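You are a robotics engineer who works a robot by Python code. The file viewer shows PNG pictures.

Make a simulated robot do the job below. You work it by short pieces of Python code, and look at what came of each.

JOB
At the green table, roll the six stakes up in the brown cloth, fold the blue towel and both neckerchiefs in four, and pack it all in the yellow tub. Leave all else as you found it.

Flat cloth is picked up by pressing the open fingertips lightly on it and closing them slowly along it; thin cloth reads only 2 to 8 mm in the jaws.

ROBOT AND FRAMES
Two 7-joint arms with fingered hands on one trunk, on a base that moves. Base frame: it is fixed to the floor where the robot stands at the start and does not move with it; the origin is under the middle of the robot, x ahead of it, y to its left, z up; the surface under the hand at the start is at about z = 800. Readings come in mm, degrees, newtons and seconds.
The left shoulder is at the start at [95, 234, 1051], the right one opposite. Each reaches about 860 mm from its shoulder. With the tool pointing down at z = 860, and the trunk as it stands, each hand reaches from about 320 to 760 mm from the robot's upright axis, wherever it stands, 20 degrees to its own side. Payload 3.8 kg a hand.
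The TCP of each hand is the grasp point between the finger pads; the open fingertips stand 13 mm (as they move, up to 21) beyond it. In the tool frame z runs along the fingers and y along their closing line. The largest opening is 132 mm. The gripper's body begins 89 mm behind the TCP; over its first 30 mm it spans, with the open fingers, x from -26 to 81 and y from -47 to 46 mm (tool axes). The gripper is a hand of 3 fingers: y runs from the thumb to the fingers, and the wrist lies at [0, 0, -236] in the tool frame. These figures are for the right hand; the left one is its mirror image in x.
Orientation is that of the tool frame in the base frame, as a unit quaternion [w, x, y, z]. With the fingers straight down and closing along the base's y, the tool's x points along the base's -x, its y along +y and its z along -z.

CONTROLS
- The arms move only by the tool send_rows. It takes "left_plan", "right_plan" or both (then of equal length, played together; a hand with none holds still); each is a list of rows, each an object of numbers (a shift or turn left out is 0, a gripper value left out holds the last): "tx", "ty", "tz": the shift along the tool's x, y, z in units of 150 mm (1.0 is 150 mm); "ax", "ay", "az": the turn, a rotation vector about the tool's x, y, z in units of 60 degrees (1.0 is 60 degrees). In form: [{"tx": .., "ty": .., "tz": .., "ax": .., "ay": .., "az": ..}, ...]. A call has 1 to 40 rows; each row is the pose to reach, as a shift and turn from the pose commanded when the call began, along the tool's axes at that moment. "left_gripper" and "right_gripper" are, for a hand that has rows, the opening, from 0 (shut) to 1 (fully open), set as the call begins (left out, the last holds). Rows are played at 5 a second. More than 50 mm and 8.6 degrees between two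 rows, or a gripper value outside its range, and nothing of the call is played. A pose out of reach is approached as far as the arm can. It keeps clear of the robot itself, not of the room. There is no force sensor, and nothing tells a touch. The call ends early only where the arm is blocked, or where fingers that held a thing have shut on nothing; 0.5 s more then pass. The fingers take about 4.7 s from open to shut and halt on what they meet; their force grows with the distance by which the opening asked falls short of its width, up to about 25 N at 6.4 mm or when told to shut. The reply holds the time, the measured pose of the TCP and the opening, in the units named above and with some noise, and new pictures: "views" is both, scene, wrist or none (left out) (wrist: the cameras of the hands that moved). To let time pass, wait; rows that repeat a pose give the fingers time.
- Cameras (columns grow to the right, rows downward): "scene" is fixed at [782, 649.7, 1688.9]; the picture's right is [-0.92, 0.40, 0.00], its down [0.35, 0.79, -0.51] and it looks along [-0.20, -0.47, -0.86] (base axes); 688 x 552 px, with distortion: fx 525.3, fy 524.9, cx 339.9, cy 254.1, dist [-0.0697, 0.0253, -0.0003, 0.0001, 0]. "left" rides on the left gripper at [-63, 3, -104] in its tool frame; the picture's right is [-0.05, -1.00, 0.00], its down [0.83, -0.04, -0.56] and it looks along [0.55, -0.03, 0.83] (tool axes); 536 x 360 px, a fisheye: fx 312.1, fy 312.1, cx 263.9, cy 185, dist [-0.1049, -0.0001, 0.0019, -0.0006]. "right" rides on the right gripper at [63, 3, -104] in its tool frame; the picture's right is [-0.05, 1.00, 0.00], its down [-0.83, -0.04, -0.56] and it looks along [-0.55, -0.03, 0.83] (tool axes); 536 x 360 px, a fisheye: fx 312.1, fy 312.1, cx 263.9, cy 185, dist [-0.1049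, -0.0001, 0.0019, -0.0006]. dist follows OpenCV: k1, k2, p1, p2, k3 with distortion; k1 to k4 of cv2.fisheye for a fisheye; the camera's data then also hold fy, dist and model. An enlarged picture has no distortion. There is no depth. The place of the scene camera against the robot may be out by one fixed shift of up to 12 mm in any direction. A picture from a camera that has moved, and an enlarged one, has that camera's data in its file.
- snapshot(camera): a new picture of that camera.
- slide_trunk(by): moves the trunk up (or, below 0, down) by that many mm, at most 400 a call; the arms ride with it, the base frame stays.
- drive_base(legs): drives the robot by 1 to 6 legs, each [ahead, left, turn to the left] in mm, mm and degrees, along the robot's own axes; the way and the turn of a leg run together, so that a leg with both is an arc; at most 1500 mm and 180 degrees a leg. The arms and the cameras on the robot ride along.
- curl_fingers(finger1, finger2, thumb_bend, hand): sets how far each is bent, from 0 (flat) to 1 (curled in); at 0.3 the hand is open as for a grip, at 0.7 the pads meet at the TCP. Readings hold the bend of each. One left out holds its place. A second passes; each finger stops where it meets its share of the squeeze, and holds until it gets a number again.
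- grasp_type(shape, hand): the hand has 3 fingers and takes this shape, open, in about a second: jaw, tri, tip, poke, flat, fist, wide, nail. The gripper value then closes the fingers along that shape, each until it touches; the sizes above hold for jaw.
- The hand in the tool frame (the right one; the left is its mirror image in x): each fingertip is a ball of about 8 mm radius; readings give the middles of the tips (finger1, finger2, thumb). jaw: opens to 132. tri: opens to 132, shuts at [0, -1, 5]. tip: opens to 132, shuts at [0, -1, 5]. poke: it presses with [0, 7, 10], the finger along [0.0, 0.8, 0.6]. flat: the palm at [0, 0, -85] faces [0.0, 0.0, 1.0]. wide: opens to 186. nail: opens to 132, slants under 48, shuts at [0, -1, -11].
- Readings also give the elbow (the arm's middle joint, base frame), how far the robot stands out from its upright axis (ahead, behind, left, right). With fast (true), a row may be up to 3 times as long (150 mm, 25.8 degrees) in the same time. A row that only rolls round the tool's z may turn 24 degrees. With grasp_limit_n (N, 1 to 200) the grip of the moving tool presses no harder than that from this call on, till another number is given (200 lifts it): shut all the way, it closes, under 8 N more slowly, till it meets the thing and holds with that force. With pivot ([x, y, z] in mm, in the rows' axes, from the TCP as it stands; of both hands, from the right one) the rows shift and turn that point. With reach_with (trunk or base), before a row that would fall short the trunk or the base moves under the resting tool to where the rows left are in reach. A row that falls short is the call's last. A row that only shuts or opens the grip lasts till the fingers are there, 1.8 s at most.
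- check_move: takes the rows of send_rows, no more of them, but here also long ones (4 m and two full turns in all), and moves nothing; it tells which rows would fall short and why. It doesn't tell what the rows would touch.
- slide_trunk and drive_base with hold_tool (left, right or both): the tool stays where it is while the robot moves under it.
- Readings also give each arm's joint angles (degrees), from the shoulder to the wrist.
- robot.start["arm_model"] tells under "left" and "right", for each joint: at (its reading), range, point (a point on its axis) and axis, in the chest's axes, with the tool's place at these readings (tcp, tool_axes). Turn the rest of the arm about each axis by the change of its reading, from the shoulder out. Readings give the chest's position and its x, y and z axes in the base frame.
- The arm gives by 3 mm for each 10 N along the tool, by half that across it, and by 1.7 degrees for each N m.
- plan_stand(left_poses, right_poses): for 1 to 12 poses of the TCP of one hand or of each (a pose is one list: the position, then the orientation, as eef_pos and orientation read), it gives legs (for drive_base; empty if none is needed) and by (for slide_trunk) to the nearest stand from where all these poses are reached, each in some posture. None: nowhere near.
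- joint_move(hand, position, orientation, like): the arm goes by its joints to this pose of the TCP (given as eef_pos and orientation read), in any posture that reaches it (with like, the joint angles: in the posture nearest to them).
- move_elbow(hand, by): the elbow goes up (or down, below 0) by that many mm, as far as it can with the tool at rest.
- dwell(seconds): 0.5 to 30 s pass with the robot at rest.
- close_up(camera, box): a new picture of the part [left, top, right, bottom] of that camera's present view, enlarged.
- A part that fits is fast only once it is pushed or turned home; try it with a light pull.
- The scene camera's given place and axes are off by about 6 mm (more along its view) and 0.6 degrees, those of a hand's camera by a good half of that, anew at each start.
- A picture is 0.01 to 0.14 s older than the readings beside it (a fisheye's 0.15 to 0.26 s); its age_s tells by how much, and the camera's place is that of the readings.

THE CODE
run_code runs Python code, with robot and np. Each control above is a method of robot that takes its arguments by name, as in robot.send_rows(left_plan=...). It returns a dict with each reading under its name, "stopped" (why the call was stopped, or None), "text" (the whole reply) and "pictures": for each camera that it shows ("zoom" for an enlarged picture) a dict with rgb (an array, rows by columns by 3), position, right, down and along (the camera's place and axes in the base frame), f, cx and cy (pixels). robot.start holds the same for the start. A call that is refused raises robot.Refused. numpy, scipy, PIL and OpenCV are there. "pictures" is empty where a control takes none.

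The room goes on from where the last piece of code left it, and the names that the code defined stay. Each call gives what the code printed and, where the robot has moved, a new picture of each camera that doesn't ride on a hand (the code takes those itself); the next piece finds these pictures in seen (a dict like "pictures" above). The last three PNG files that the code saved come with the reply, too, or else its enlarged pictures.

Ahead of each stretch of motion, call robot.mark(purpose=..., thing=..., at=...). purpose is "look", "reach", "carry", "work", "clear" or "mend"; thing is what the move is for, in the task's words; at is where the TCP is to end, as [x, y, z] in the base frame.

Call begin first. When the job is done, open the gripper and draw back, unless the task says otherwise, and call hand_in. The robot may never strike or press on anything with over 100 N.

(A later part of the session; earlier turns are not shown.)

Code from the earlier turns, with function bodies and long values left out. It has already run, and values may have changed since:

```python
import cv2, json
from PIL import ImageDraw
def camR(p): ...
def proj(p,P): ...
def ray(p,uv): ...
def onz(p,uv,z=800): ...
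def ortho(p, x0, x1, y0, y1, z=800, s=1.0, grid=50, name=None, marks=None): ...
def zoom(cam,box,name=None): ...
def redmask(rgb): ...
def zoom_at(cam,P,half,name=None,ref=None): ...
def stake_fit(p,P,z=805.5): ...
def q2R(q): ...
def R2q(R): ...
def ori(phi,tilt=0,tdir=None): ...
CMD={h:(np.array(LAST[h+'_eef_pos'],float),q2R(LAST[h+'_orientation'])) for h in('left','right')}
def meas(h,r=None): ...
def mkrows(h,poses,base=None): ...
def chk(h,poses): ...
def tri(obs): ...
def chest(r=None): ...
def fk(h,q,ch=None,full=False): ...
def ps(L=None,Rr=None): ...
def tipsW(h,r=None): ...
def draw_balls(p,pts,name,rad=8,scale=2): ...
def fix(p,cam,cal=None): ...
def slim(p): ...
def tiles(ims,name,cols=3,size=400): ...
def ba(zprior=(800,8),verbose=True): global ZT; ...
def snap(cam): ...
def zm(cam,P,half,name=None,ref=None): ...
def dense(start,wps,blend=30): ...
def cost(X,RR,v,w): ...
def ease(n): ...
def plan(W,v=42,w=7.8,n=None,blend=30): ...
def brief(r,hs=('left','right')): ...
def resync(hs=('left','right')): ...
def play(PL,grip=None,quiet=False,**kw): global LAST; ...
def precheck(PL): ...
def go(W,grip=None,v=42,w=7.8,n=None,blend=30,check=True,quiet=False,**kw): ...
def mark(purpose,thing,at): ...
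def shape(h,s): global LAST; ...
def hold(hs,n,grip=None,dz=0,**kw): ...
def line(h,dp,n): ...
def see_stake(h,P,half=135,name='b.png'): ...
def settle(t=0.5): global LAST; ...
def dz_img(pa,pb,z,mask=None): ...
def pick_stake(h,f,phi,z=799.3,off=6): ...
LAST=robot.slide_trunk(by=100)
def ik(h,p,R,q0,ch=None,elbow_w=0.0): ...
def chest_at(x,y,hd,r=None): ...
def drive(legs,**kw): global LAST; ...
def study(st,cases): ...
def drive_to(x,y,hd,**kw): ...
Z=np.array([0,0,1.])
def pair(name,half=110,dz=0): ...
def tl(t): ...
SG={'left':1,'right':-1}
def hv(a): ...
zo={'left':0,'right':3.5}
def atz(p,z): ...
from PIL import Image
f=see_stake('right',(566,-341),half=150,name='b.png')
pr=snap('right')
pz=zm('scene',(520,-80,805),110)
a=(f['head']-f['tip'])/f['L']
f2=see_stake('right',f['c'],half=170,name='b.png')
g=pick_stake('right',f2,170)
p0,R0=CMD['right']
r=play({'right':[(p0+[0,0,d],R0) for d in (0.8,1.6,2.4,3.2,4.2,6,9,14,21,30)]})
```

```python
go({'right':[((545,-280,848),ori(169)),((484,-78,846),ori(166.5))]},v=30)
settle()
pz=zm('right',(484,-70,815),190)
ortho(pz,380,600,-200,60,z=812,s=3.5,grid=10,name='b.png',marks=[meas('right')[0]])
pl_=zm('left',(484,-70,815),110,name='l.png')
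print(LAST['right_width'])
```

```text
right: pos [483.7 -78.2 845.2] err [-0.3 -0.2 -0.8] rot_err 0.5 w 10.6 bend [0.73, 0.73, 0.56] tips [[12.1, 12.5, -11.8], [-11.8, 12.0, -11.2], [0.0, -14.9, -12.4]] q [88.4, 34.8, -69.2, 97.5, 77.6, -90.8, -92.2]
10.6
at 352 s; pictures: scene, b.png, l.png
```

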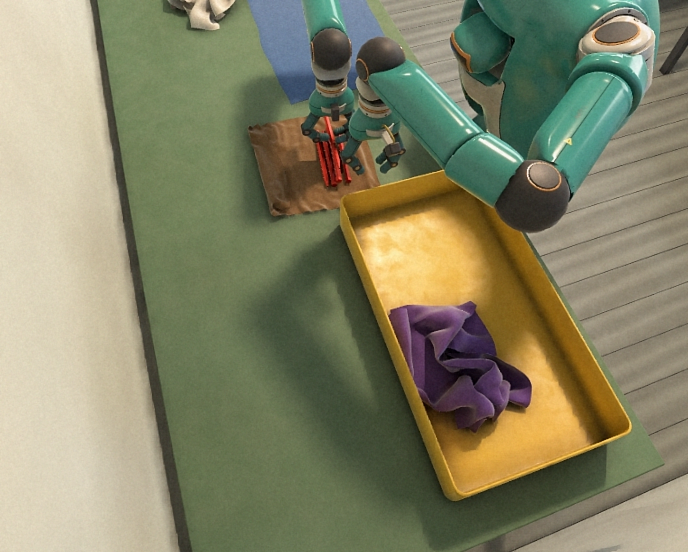

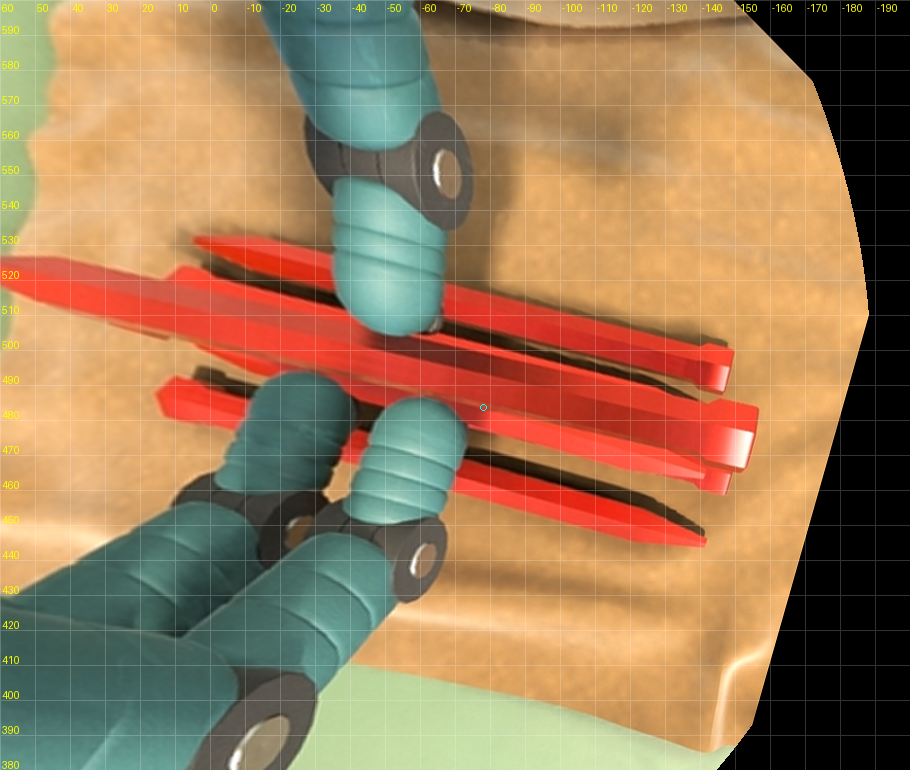

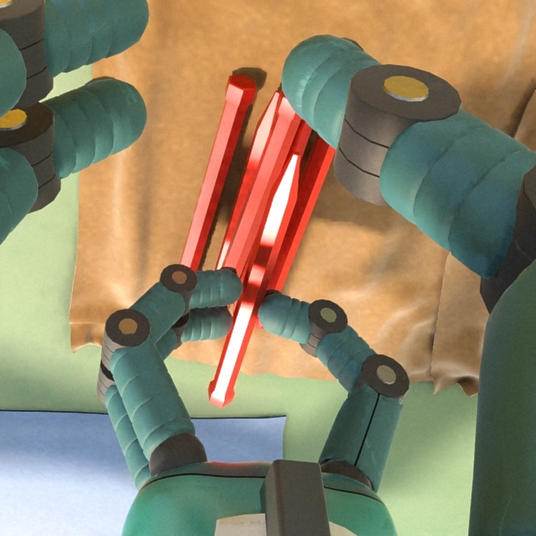

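```python
go({'right':[((502,-76,834),ori(166.5)),((503,-76,820),ori(166.5))]},v=14)
hold(['right'],3,{'right':19})
mark('clear','sixth stake',(450,-150,880))
go({'right':[((503,-77,850),ori(166.5)),((470,-130,885),ori(166.5))]},v=30,grasp_limit_n=14)
shape('right','jaw')
settle()
pz=zm('scene',(520,-80,805),110); ortho(pz,330,720,-290,130,z=806,s=2.4,grid=20,name='c.png')
pr=snap('right'); ortho(pr,330,720,-290,130,z=806,s=2.4,grid=20,name='r.png')
pl_=snap('left'); ortho(pl_,330,720,-290,130,z=804,s=2.4,grid=20,name='l.png')
```

```text
right: pos [503.1 -75.7 819. ] err [ 0.1  0.3 -1. ] rot_err 0.3 w 10.6 bend [0.73, 0.73, 0.56] tips [[12.1, 12.5, -11.8], [-11.8, 12.0, -11.2], [0.0, -14.9, -12.4]] q [87.1, 32.3, -70.5, 91.0, 75.6, -88.3, -96.0]
right: pos [503.1 -75.8 819.3] err [ 0.1  0.2 -0.7] rot_err 0.3 w 18.5 bend [0.7, 0.7, 0.53] tips [[11.8, 16.9, -11.1], [-12.3, 16.7, -11.4], [0.0, -18.5, -11.7]] q [87.1, 32.4, -70.5, 91.0, 75.6, -88.3, -95.9]
right: pos [ 469.7 -130.6  884.1] err [-0.3 -0.6 -0.9] rot_err 0.3 w 18.5 bend [0.7, 0.7, 0.53] tips [[11.8, 16.9, -11.1], [-12.3, 16.7, -11.4], [0.0, -18.5, -11.7]] q [87.9, 44.9, -64.9, 106.9, 81.9, -93.9, -92.4]
right: pos [ 469.9 -130.4  884.3] err [-0.1 -0.4 -0.7] rot_err 0.3 w 130.3 bend [0.32, 0.32, 0.32] tips [[12.3, 69.9, 6.3], [-11.8, 69.6, 6.2], [0.2, -72.6, 4.8]] q [87.9, 44.8, -64.9, 106.8, 81.9, -94.0, -92.5]
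at 358 s; pictures: scene, c.png, r.png, l.png
```

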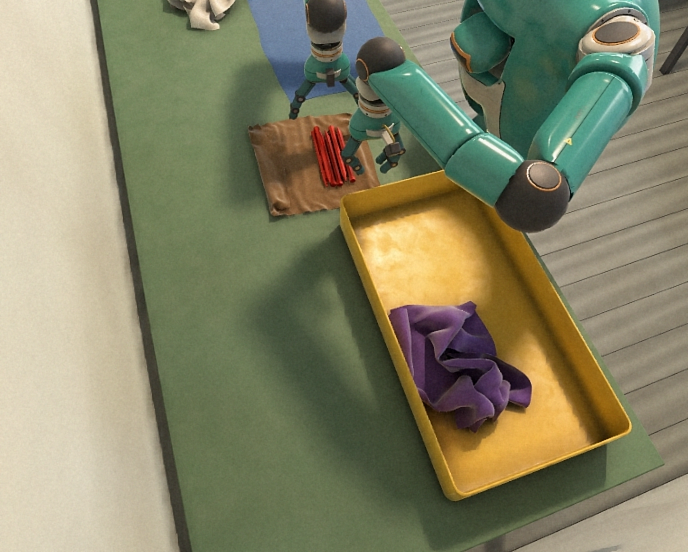

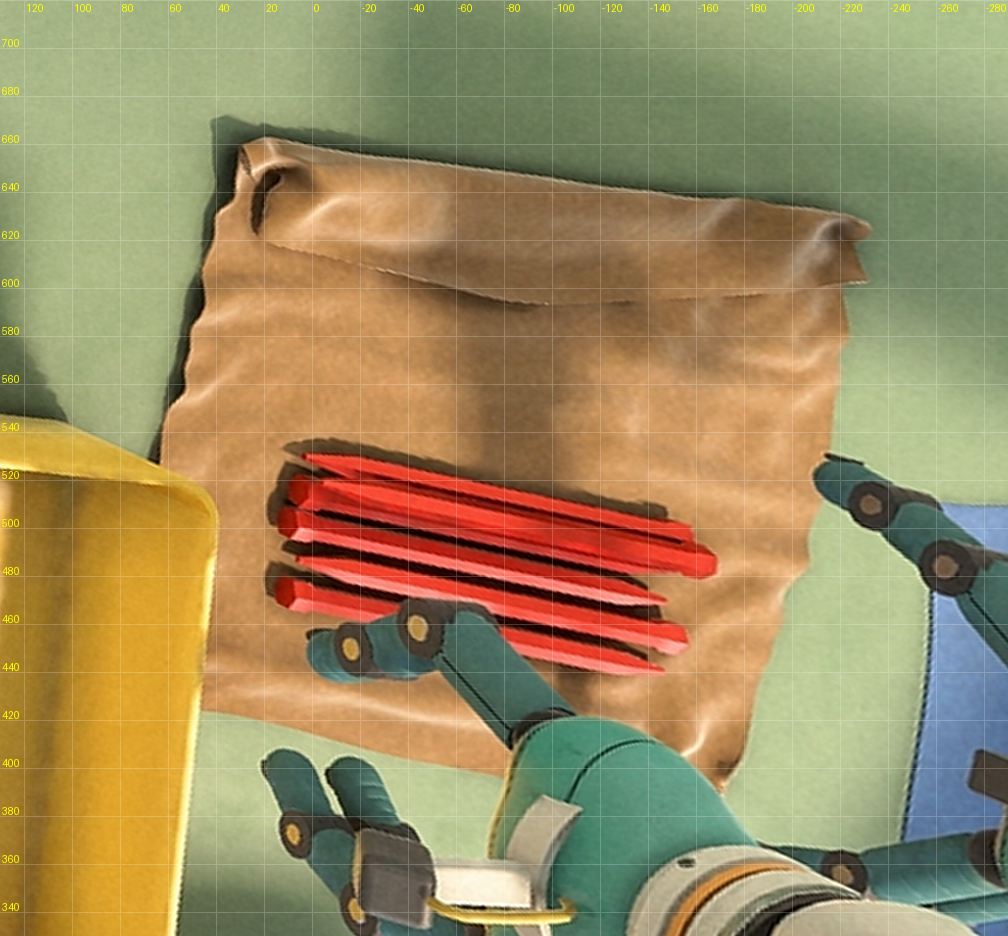

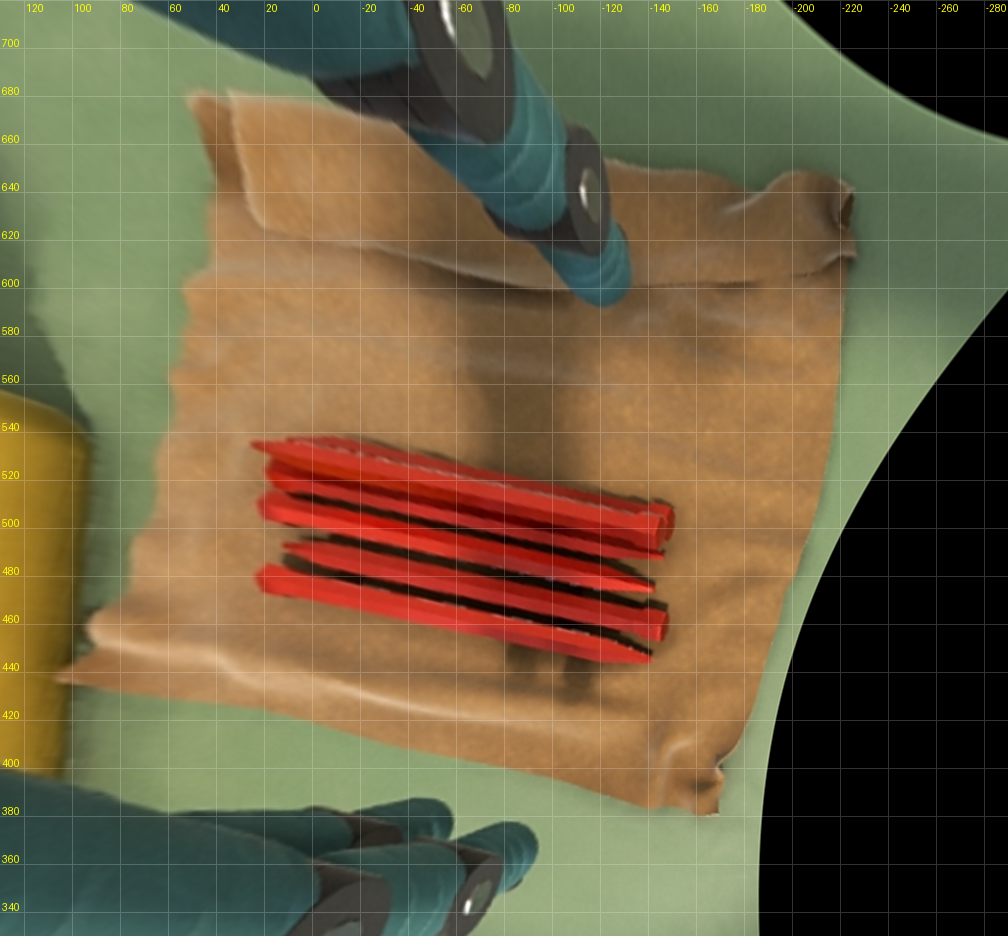

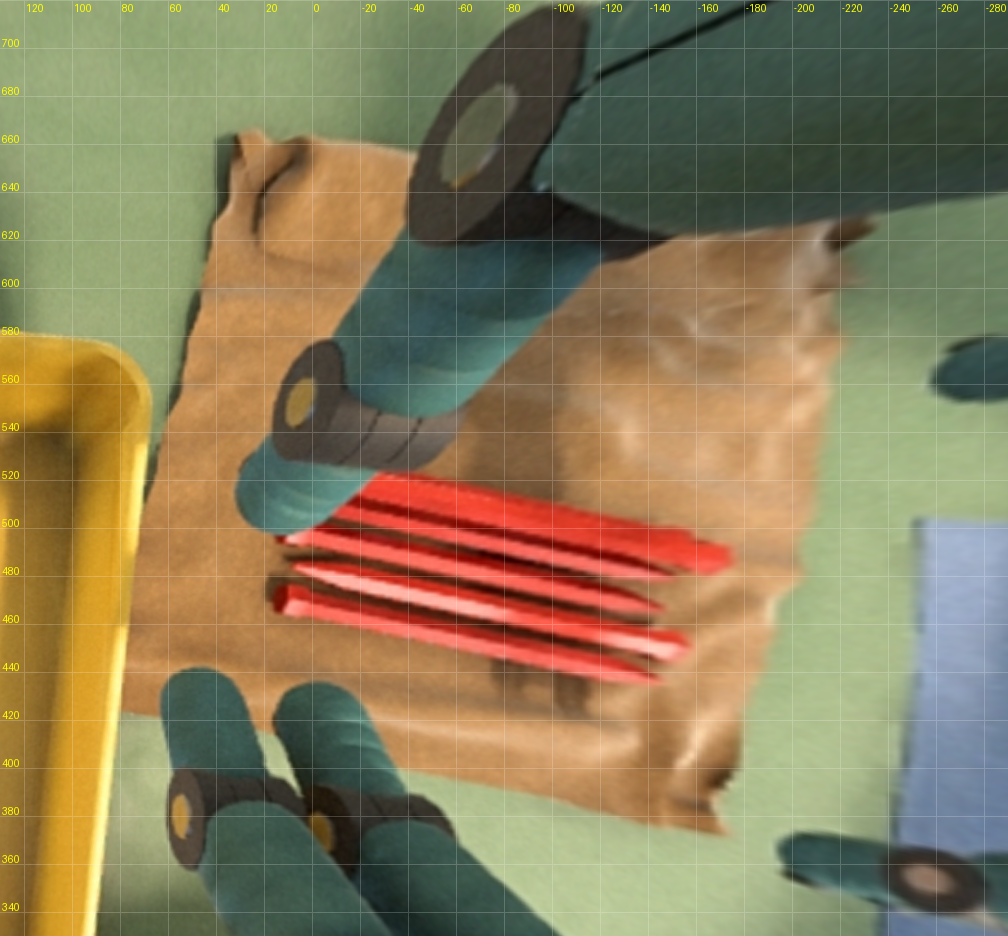

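```python
Aa=hv(79); Nn=hv(-11); C0=np.array([484,-66,0.]); OFF={'right':np.zeros(3),'left':np.array([-8,-2,0.])}
def sn(h,s,n,z): return atz(C0+OFF[h]+Aa*s+Nn*n,z)
print(Aa,Nn)
mark('reach','near edge of the brown cloth',sn('right',-98,-60,813))
go({'left':[(sn('left',100,-52,905),ori(170)),(sn('left',104,-54,842),ori(169))],
    'right':[(sn('right',-92,-50,872),ori(168)),(sn('right',-98,-60,845),ori(169))]},grip={'left':24,'right':24},n=16)
settle()
ims=[]
for h in('left','right'):
    P=meas(h)[0]
    pz=zm(h,(P[0],P[1],805),170)
    ims.append(ortho(pz,P[0]-70,P[0]+90,P[1]-70,P[1]+70,z=802+zo[h]+1,s=4,grid=10,marks=list(tipsW(h))+[P]))
    print(h,P,LAST[h+'_width'])
W=Image.new('RGB',(1120,640)); W.paste(ims[0],(0,0)); W.paste(ims[1],(560,0)); W.save('b.png')
pair('p.png',half=150,dz=-20)
```

```text
[0.2 1.  0. ] [ 1.  -0.2  0. ]
left: pos [443.7  44.7 841.1] err [ 0.9  0.3 -0.9] rot_err 0.2 w 25.4 bend [0.63, 0.63, 0.62] tips [[-11.8, 20.3, 4.8], [12.2, 20.2, 5.3], [-0.3, -20.9, 3.7]] q [84.2, 51.1, -71.1, 117.3, -101.5, 87.1, 77.9]
right: pos [ 406.5 -151.   844.2] err [ 0.1 -0.2 -0.8] rot_err 0.1 w 23.8 bend [0.63, 0.63, 0.63] tips [[11.3, 18.9, 4.9], [-11.7, 18.8, 4.3], [-0.1, -20.5, 4.6]] q [81.6, 50.2, -68.1, 120.8, 77.2, -90.5, -87.4]
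left [443.8  44.5 841.4] 25.4
right [ 406.5 -151.   844.1] 23.8
at 362 s; pictures: scene, b.png, p.png
```

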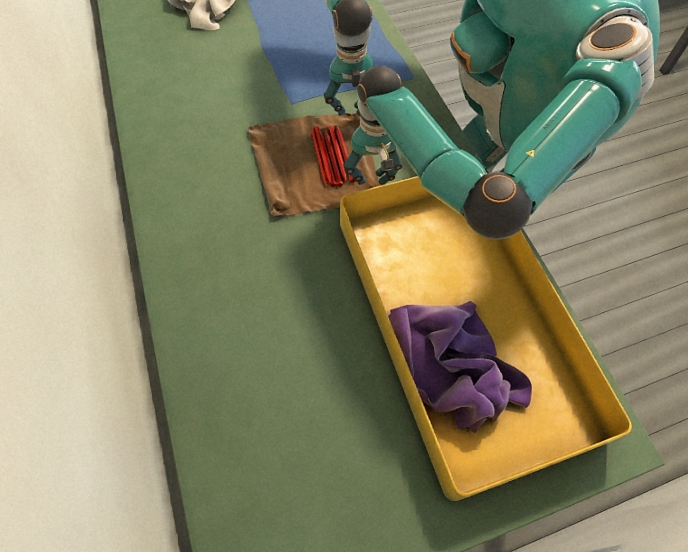

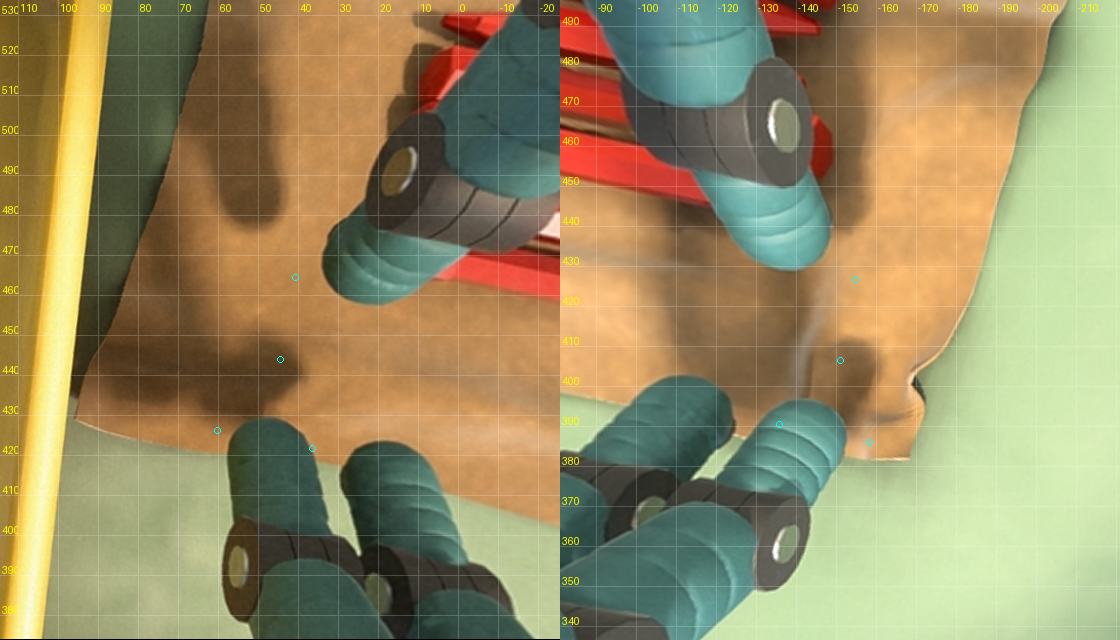

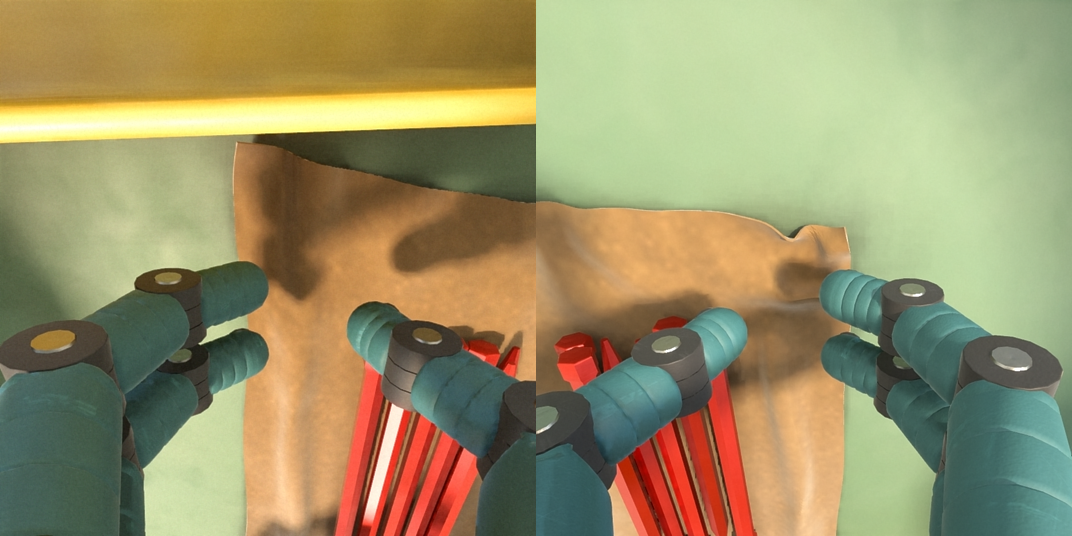

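```python
ZP={'left':810.8,'right':812.8}
go({h:[(atz(CMD[h][0],ZP[h]+8),CMD[h][1]),(atz(CMD[h][0],ZP[h]),CMD[h][1])] for h in SG},v=14,blend=3)
play({h:line(h,Nn*7,6)+[(CMD[h][0]+Nn*7,CMD[h][1])] for h in SG},grip={'left':0,'right':0},grasp_limit_n=14)
settle(); pair('p.png')
```

```text
left: pos [442.8  44.2 812.7] err [-0.  -0.2  1.9] rot_err 0.2 w 25.7 bend [0.63, 0.63, 0.62] tips [[-12.1, 19.0, 5.7], [11.9, 18.4, 4.4], [-0.3, -20.9, 3.7]] q [81.6, 49.7, -73.0, 115.6, -105.2, 85.1, 77.2]
right: pos [ 406.7 -151.   815.7] err [ 0.3 -0.2  2.9] rot_err 0.1 w 24.5 bend [0.63, 0.63, 0.62] tips [[11.3, 18.9, 4.9], [-11.7, 18.8, 4.3], [0.3, -19.6, 4.4]] q [79.0, 49.1, -70.2, 119.1, 73.3, -88.3, -88.4]
left: pos [450.1  42.7 814.3] err [ 0.4 -0.4  3.5] rot_err 0.4 w 0.0 bend [0.71, 0.71, 0.7] tips [[-11.5, 5.7, 6.0], [11.7, 4.5, 6.0], [-0.2, -7.7, 5.5]] q [82.0, 49.5, -72.7, 114.3, -105.0, 85.1, 76.4]
right: pos [ 413.2 -151.3  816. ] err [-0.1  0.8  3.2] rot_err 0.2 w 0.0 bend [0.71, 0.71, 0.7] tips [[11.7, 4.1, 4.6], [-12.2, 3.8, 5.0], [-0.4, -7.6, 4.3]] q [79.3, 49.0, -70.1, 117.9, 73.5, -88.2, -89.5]
at 365 s; pictures: scene, p.png
```

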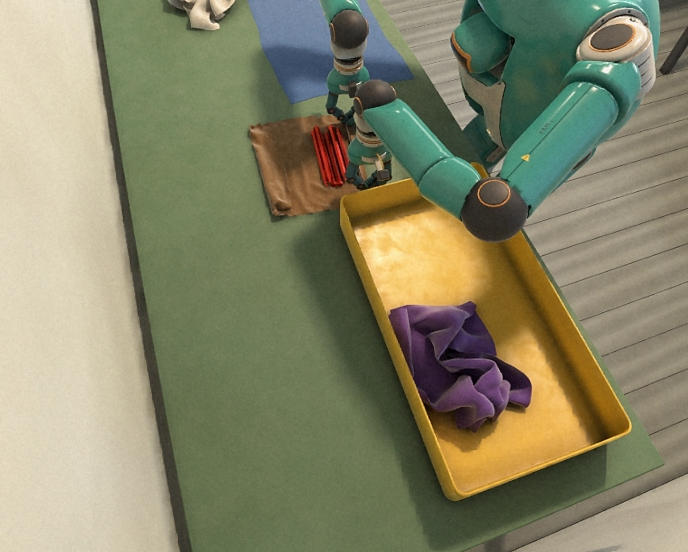

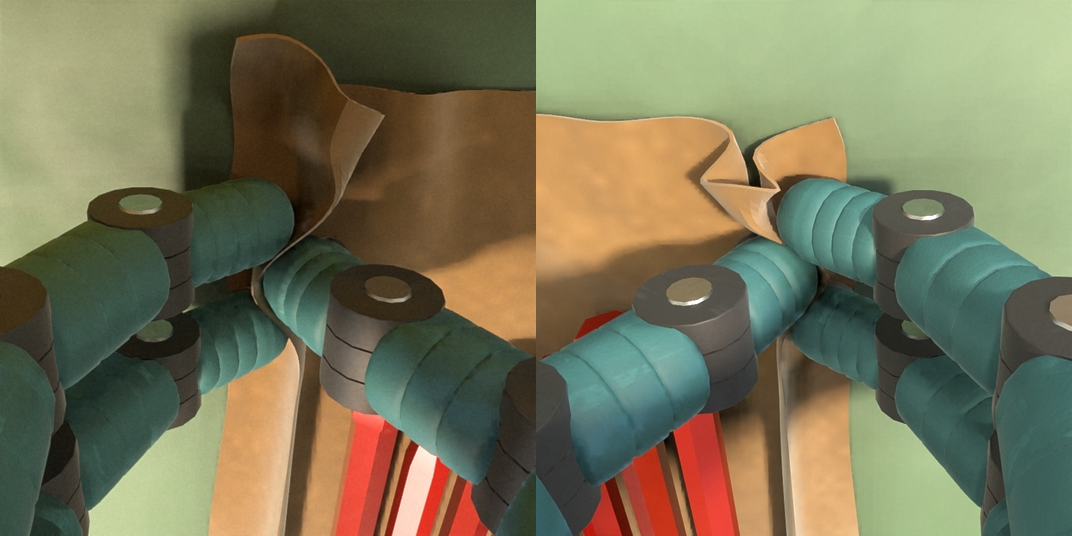

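```python
ZC={'left':813.5,'right':816.3}; S0={'left':105.5,'right':-100.5}
mark('work','roll the stakes in the brown cloth',sn('right',-100,56,838))
pth={'left':[(-41,12),(-23,28),(0,41),(21,47)],'right':[(-46,13),(-26,30),(-1,44),(23,50)]}
go({h:[(sn(h,S0[h],n,ZC[h]+dz),ori(169)) for n,dz in pth[h]] for h in SG},v=11,blend=8)
settle(); pair('p.png',half=170,dz=-35)
pz=zm('scene',(500,-60,815),80,name='c.png')
```

```text
left: pos [517.3  30.2 860.2] err [ 0.6 -1.4 -0.3] rot_err 0.3 w 0.0 bend [0.71, 0.71, 0.7] tips [[-12.2, 4.5, 5.0], [12.1, 3.8, 5.8], [-0.3, -7.1, 5.2]] q [88.2, 47.0, -69.1, 100.8, -98.1, 88.3, 65.9]
right: pos [ 487.4 -168.4  865.9] err [-0.   0.6 -0.4] rot_err 0.1 w 0.0 bend [0.72, 0.72, 0.7] tips [[11.7, 4.1, 4.6], [-12.2, 3.8, 5.0], [0.2, -5.6, 3.5]] q [85.5, 49.4, -65.7, 104.6, 81.2, -90.8, -101.9]
at 370 s; pictures: scene, p.png, c.png
```

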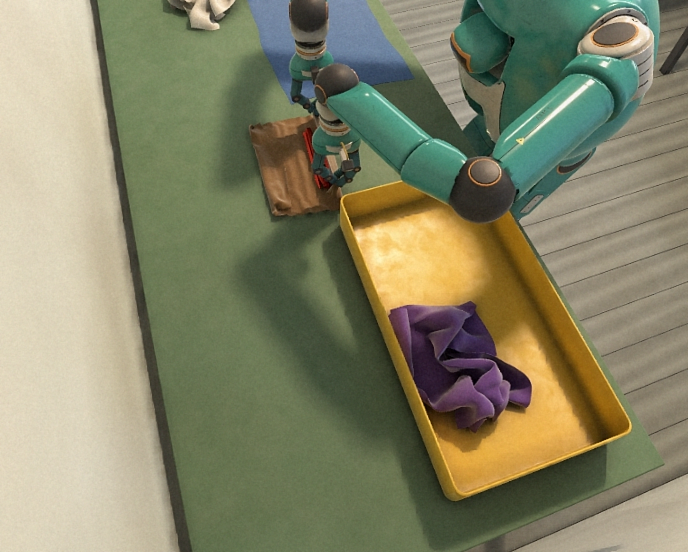

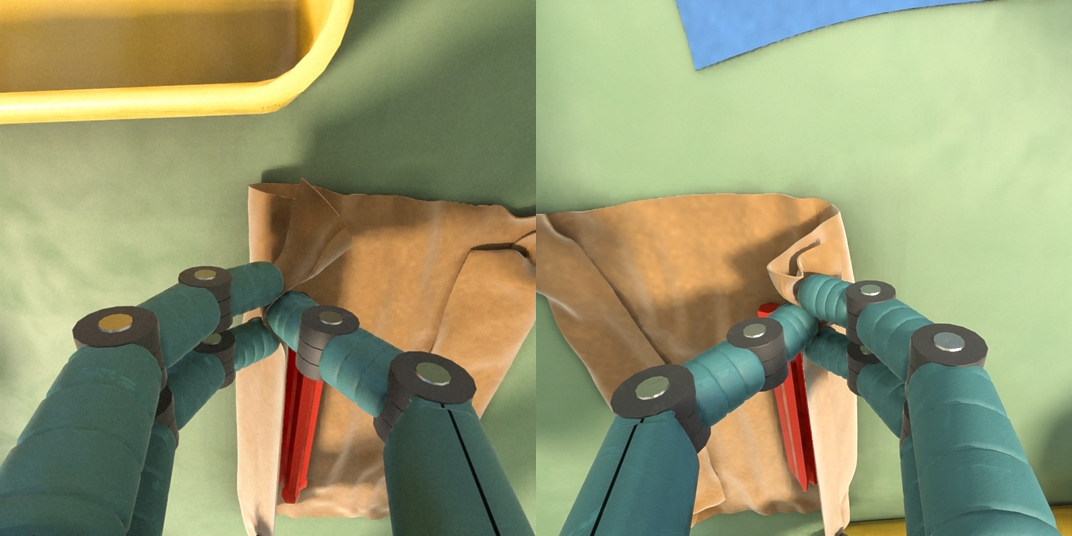

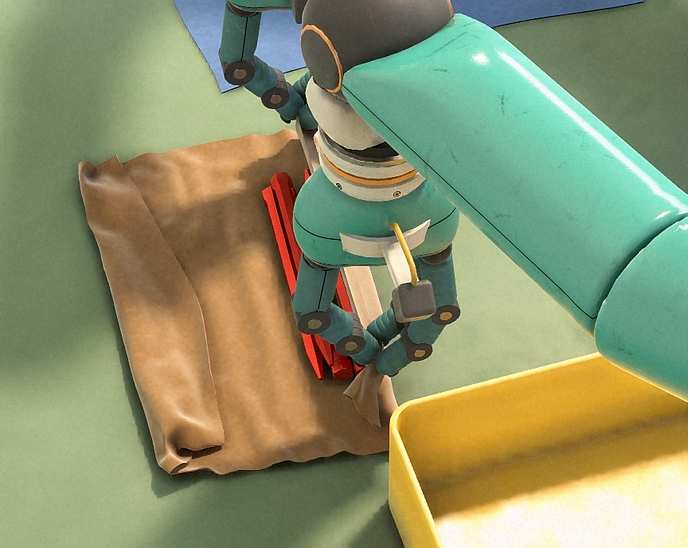

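```python
def sno(h,p,s0=-150,s1=150,n0=-60,n1=200,z=808,sc=3,name=None,marks=None,C=None):
    # top view in the cloth's axes: up=+n, left=+s
    C=(C0 if C is None else C)+OFF.get(h,np.array([-5,-4,0.]))
    W=int((s1-s0)*sc);H=int((n1-n0)*sc)
    ss=s1-(np.arange(W)+.5)/sc; nn=n1-(np.arange(H)+.5)/sc
    N_,S_=np.meshgrid(nn,ss,indexing='ij')
    P=C+S_[...,None]*Aa+N_[...,None]*Nn; P[...,2]=z
    uv=proj(p,P).astype(np.float32)
    I=Image.fromarray(cv2.remap(np.ascontiguousarray(p['rgb']),uv[...,0],uv[...,1],cv2.INTER_CUBIC))
    ov=Image.new('RGBA',I.size,(0,0,0,0)); D=ImageDraw.Draw(ov)
    for n in range(int(np.ceil(n0/10))*10,int(n1)+1,10):
        v=(n1-n)*sc; D.line([(0,v),(W,v)],fill=(255,255,255,70 if n%50==0 else 30)); D.text((2,v-11),str(n),fill=(255,255,0,255))
    for s in range(int(np.ceil(s0/20))*20,int(s1)+1,20):
        u=(s1-s)*sc; D.line([(u,0),(u,H)],fill=(255,255,255,40)); D.text((u+2,2),str(s),fill=(255,255,0,255))
    for m in (marks if marks is not None else []):
        d=np.array([m[0],m[1],0])-C*[1,1,0]; u=(s1-d@Aa)*sc; v=(n1-d@Nn)*sc; D.ellipse([u-3,v-3,u+3,v+3],outline=(0,255,255,255))
    I=Image.alpha_composite(I.convert('RGBA'),ov).convert('RGB')
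    if name: I.save(name)
    return I
for h in SG: sno(h,snap(h),-160,160,-40,200,z=808+zo[h],name=h[0]+'.png',marks=tipsW(h))
_=sno('scene',zm('scene',(540,-70,810),80),-160,160,-40,200,z=810,name='c.png')
```

```text
at 370 s; pictures: l.png, r.png, c.png
```

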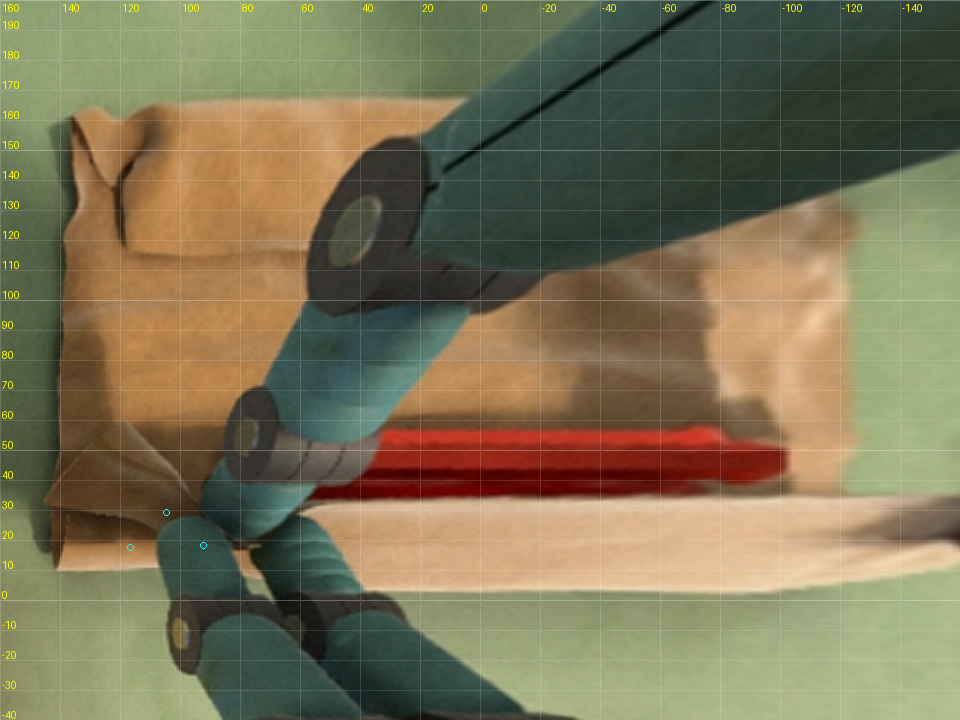

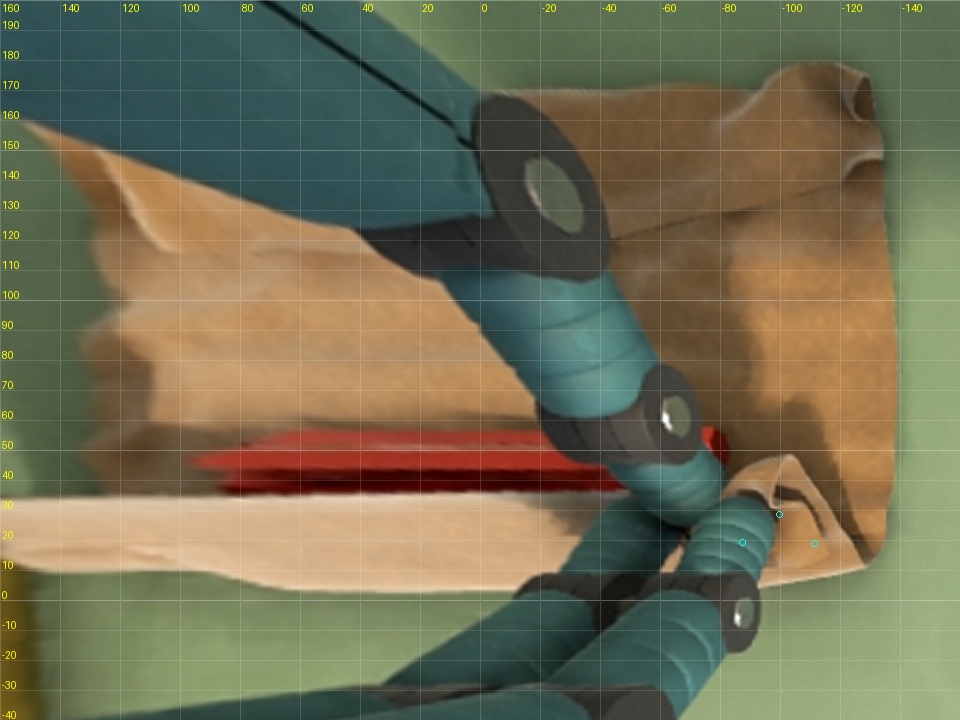

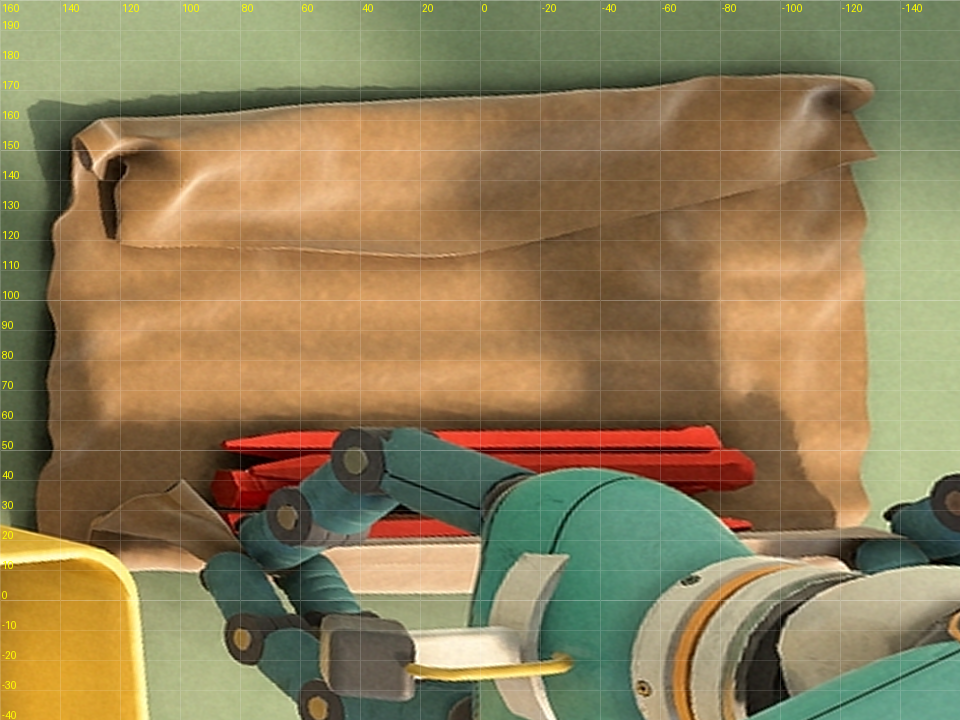

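```python
pth={'left':[(42,39),(54,26),(58,17)],'right':[(44,41),(56,27),(60,18)]}
go({h:[(sn(h,S0[h],n,ZC[h]+dz),ori(169)) for n,dz in pth[h]] for h in SG},v=9,blend=6)
settle(); pair('p.png',half=170,dz=-15)
pz=zm('scene',(520,-60,815),80,name='c.png')
_=sno('right',snap('right'),-160,160,-40,200,z=815,name='r.png',marks=tipsW('right'))
```

```text
left: pos [553.3  23.6 830.9] err [ 0.2 -0.9  0.4] rot_err 0.4 w 0.0 bend [0.71, 0.71, 0.7] tips [[-12.2, 4.5, 5.0], [12.1, 3.8, 5.8], [-0.3, -7.1, 5.2]] q [87.4, 42.7, -70.6, 89.9, -100.2, 85.5, 59.2]
right: pos [ 523.6 -175.2  834.8] err [-0.1  0.9  0.5] rot_err 0.1 w 0.0 bend [0.72, 0.72, 0.7] tips [[11.7, 4.1, 4.6], [-12.2, 3.8, 5.0], [0.2, -5.6, 3.5]] q [84.2, 46.1, -67.1, 94.5, 78.7, -87.7, -109.1]
at 372 s; pictures: scene, p.png, c.png, r.png
```

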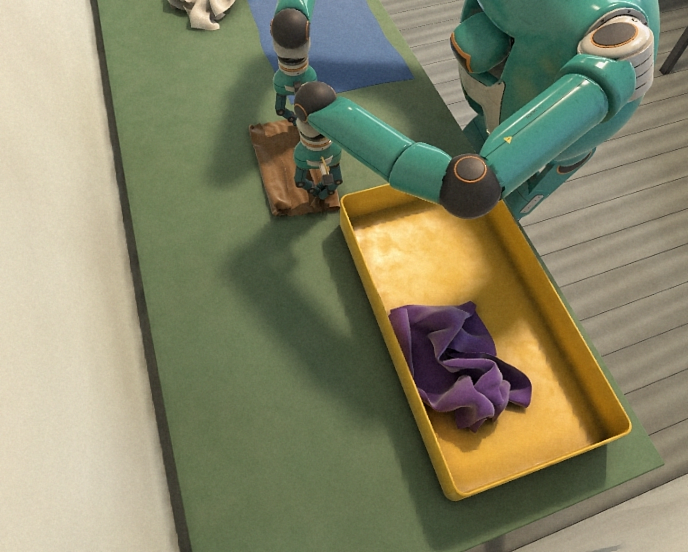

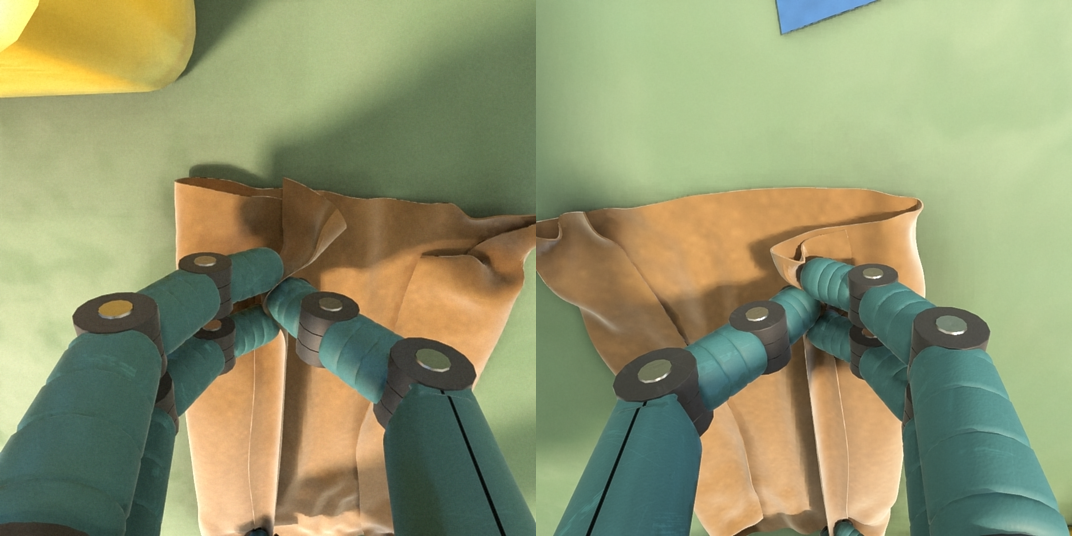

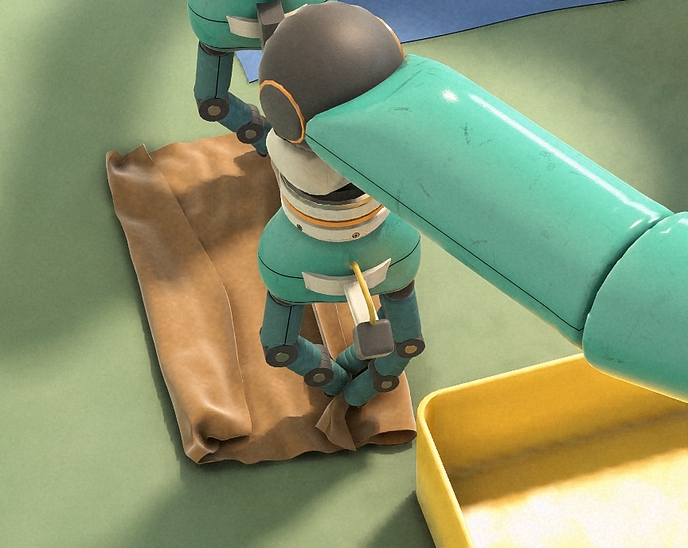

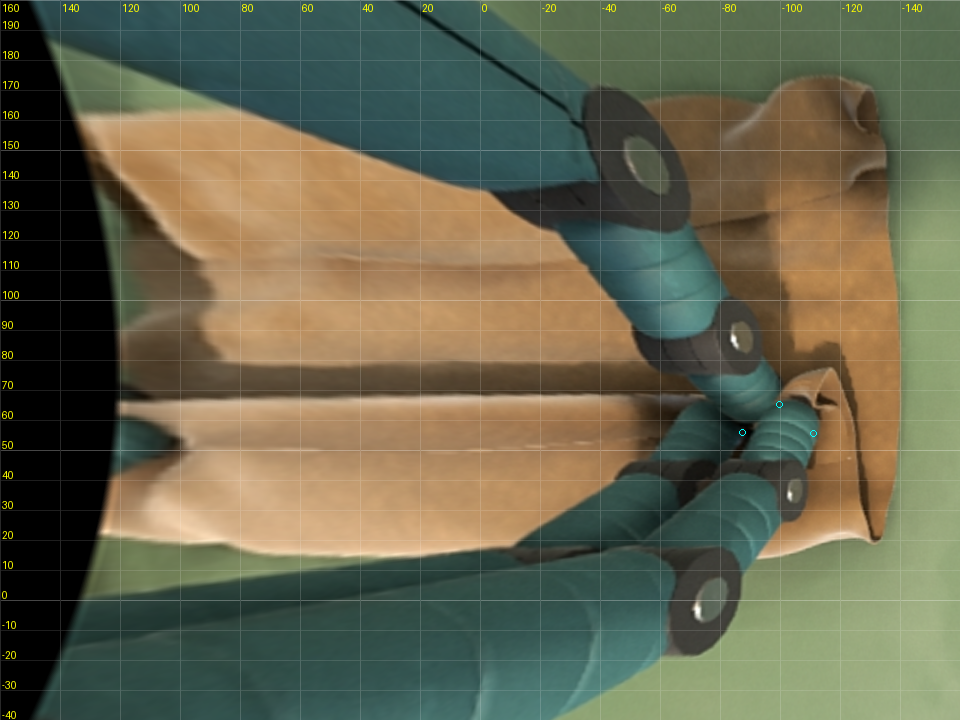

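```python
mark('reach','far edge of the brown cloth',sn('right',-106,165,815))
W={}
for h,nn,ss in(('left',152,108),('right',163,-106)):
    p,R=CMD[h]
    W[h]=[(p+Nn*3+Z*1,R),(p+Nn*8+Z*3,R),(p+Nn*13+Z*8,R),(p+Nn*17+Z*18,R)]
play(W,grip={'left':30,'right':30},quiet=True)
go({'left':[(sn('left',106,100,862),ori(169)),(sn('left',108,150,852),ori(169))],'right':[(sn('right',-104,105,866),ori(169)),(sn('right',-106,162,855),ori(169))]},v=24)
settle()
for h in SG: sno(h,snap(h),-160,160,-20,220,z=808+zo[h],name=h[0]+'.png',marks=tipsW(h))
pz=zm('scene',(560,-70,815),80,name='c.png')
```

```text
left: pos [644.7   9.7 852.1] err [0.8 0.3 0.1] rot_err 0.3 w 31.3 bend [0.61, 0.61, 0.6] tips [[-11.9, 23.1, 5.0], [12.0, 23.1, 5.1], [-0.3, -24.0, 4.8]] q [94.1, 32.2, -69.8, 60.0, -97.6, 86.5, 41.0]
right: pos [ 622.7 -201.9  854.6] err [-0.1 -0.9 -0.4] rot_err 0.2 w 30.4 bend [0.61, 0.61, 0.61] tips [[11.2, 23.7, 4.8], [-12.0, 23.2, 5.7], [-0.3, -24.3, 4.5]] q [90.5, 38.0, -65.8, 65.0, 80.5, -88.6, -129.2]
at 375 s; pictures: scene, l.png, r.png, c.png
```

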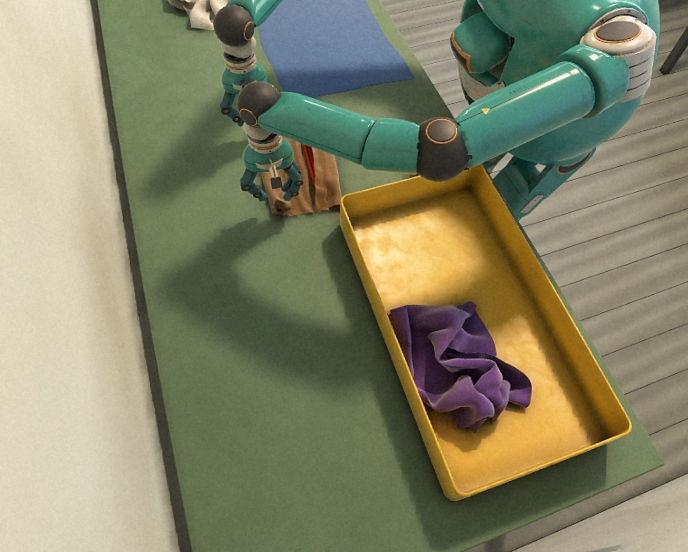

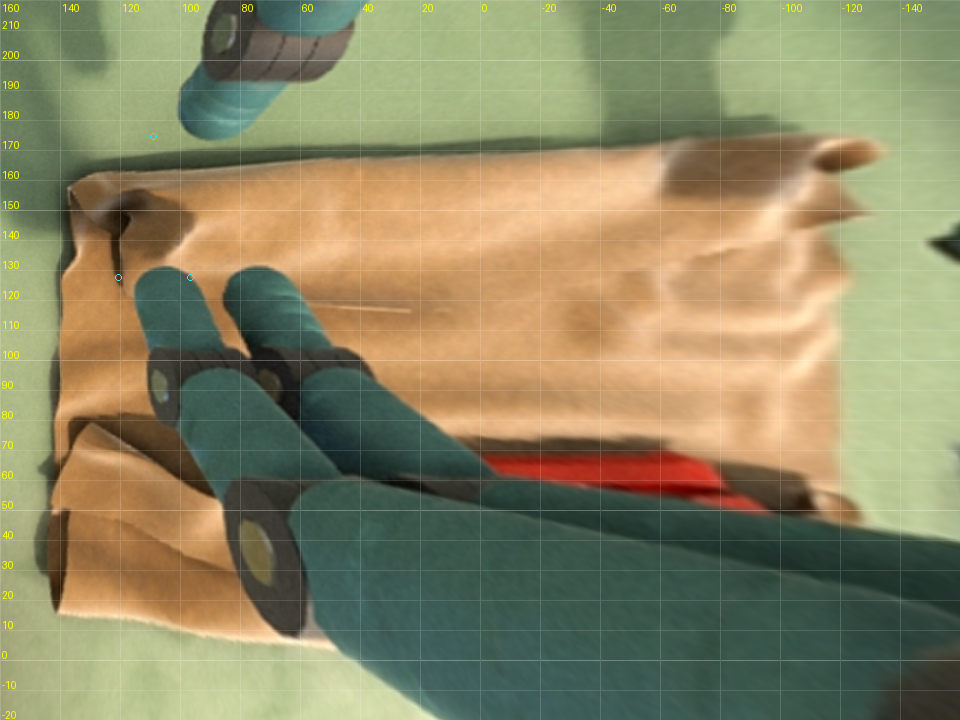

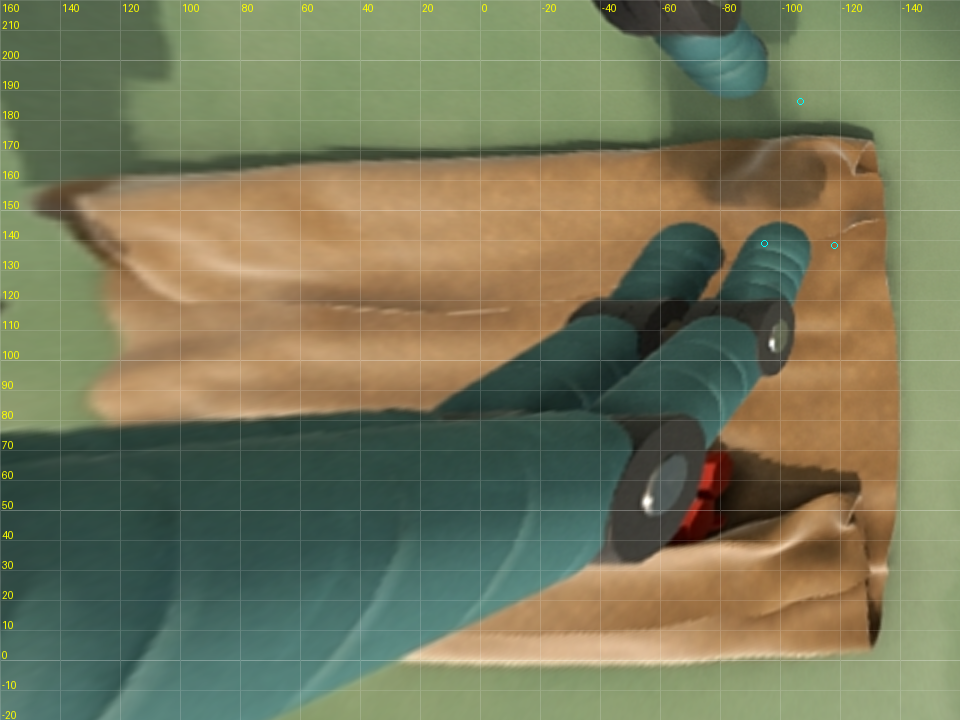

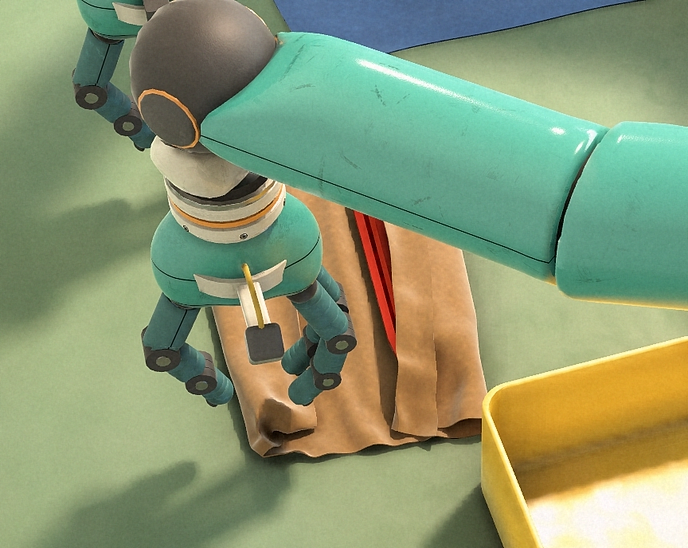

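```python
T={'left':(104,160),'right':(-104,171)}
go({h:[(sn(h,*T[h],ZP[h]+22),ori(169)),(sn(h,*T[h],ZP[h]),ori(169))] for h in SG},grip={'left':18,'right':18},v=10,blend=4)
hold(['left','right'],5,{'left':0,'right':0},grasp_limit_n=14)
settle(); pair('p.png')
```

```text
left: pos [652.7   3.2 813.1] err [-0.2 -0.4  2.3] rot_err 0.4 w 19.1 bend [0.66, 0.66, 0.64] tips [[-12.9, 15.1, 3.7], [11.1, 16.6, 5.2], [-0.1, -17.6, 3.4]] q [92.1, 27.4, -71.2, 51.9, -99.0, 82.6, 37.3]
right: pos [ 632.7 -201.   816.6] err [ 0.7 -0.3  3.8] rot_err 0.2 w 18.2 bend [0.66, 0.66, 0.64] tips [[12.0, 16.2, 4.6], [-12.0, 16.0, 4.7], [-0.1, -17.0, 4.0]] q [89.2, 34.4, -68.5, 58.1, 80.0, -83.9, -132.6]
left: pos [653.4   2.2 812.6] err [ 0.5 -1.4  1.8] rot_err 0.5 w 0.0 bend [0.73, 0.73, 0.7] tips [[-12.2, 1.5, 4.0], [11.3, 0.9, 3.3], [-0.5, -0.9, 2.8]] q [92.2, 27.4, -71.2, 52.1, -99.0, 82.5, 37.4]
right: pos [ 632.6 -199.5  816.7] err [0.6 1.2 3.9] rot_err 0.2 w 0.0 bend [0.73, 0.73, 0.7] tips [[12.4, 0.1, 4.0], [-11.9, 0.9, 5.1], [-0.5, -0.6, 3.0]] q [89.2, 34.6, -68.4, 58.7, 79.9, -83.7, -132.3]
at 380 s; pictures: scene, p.png
```

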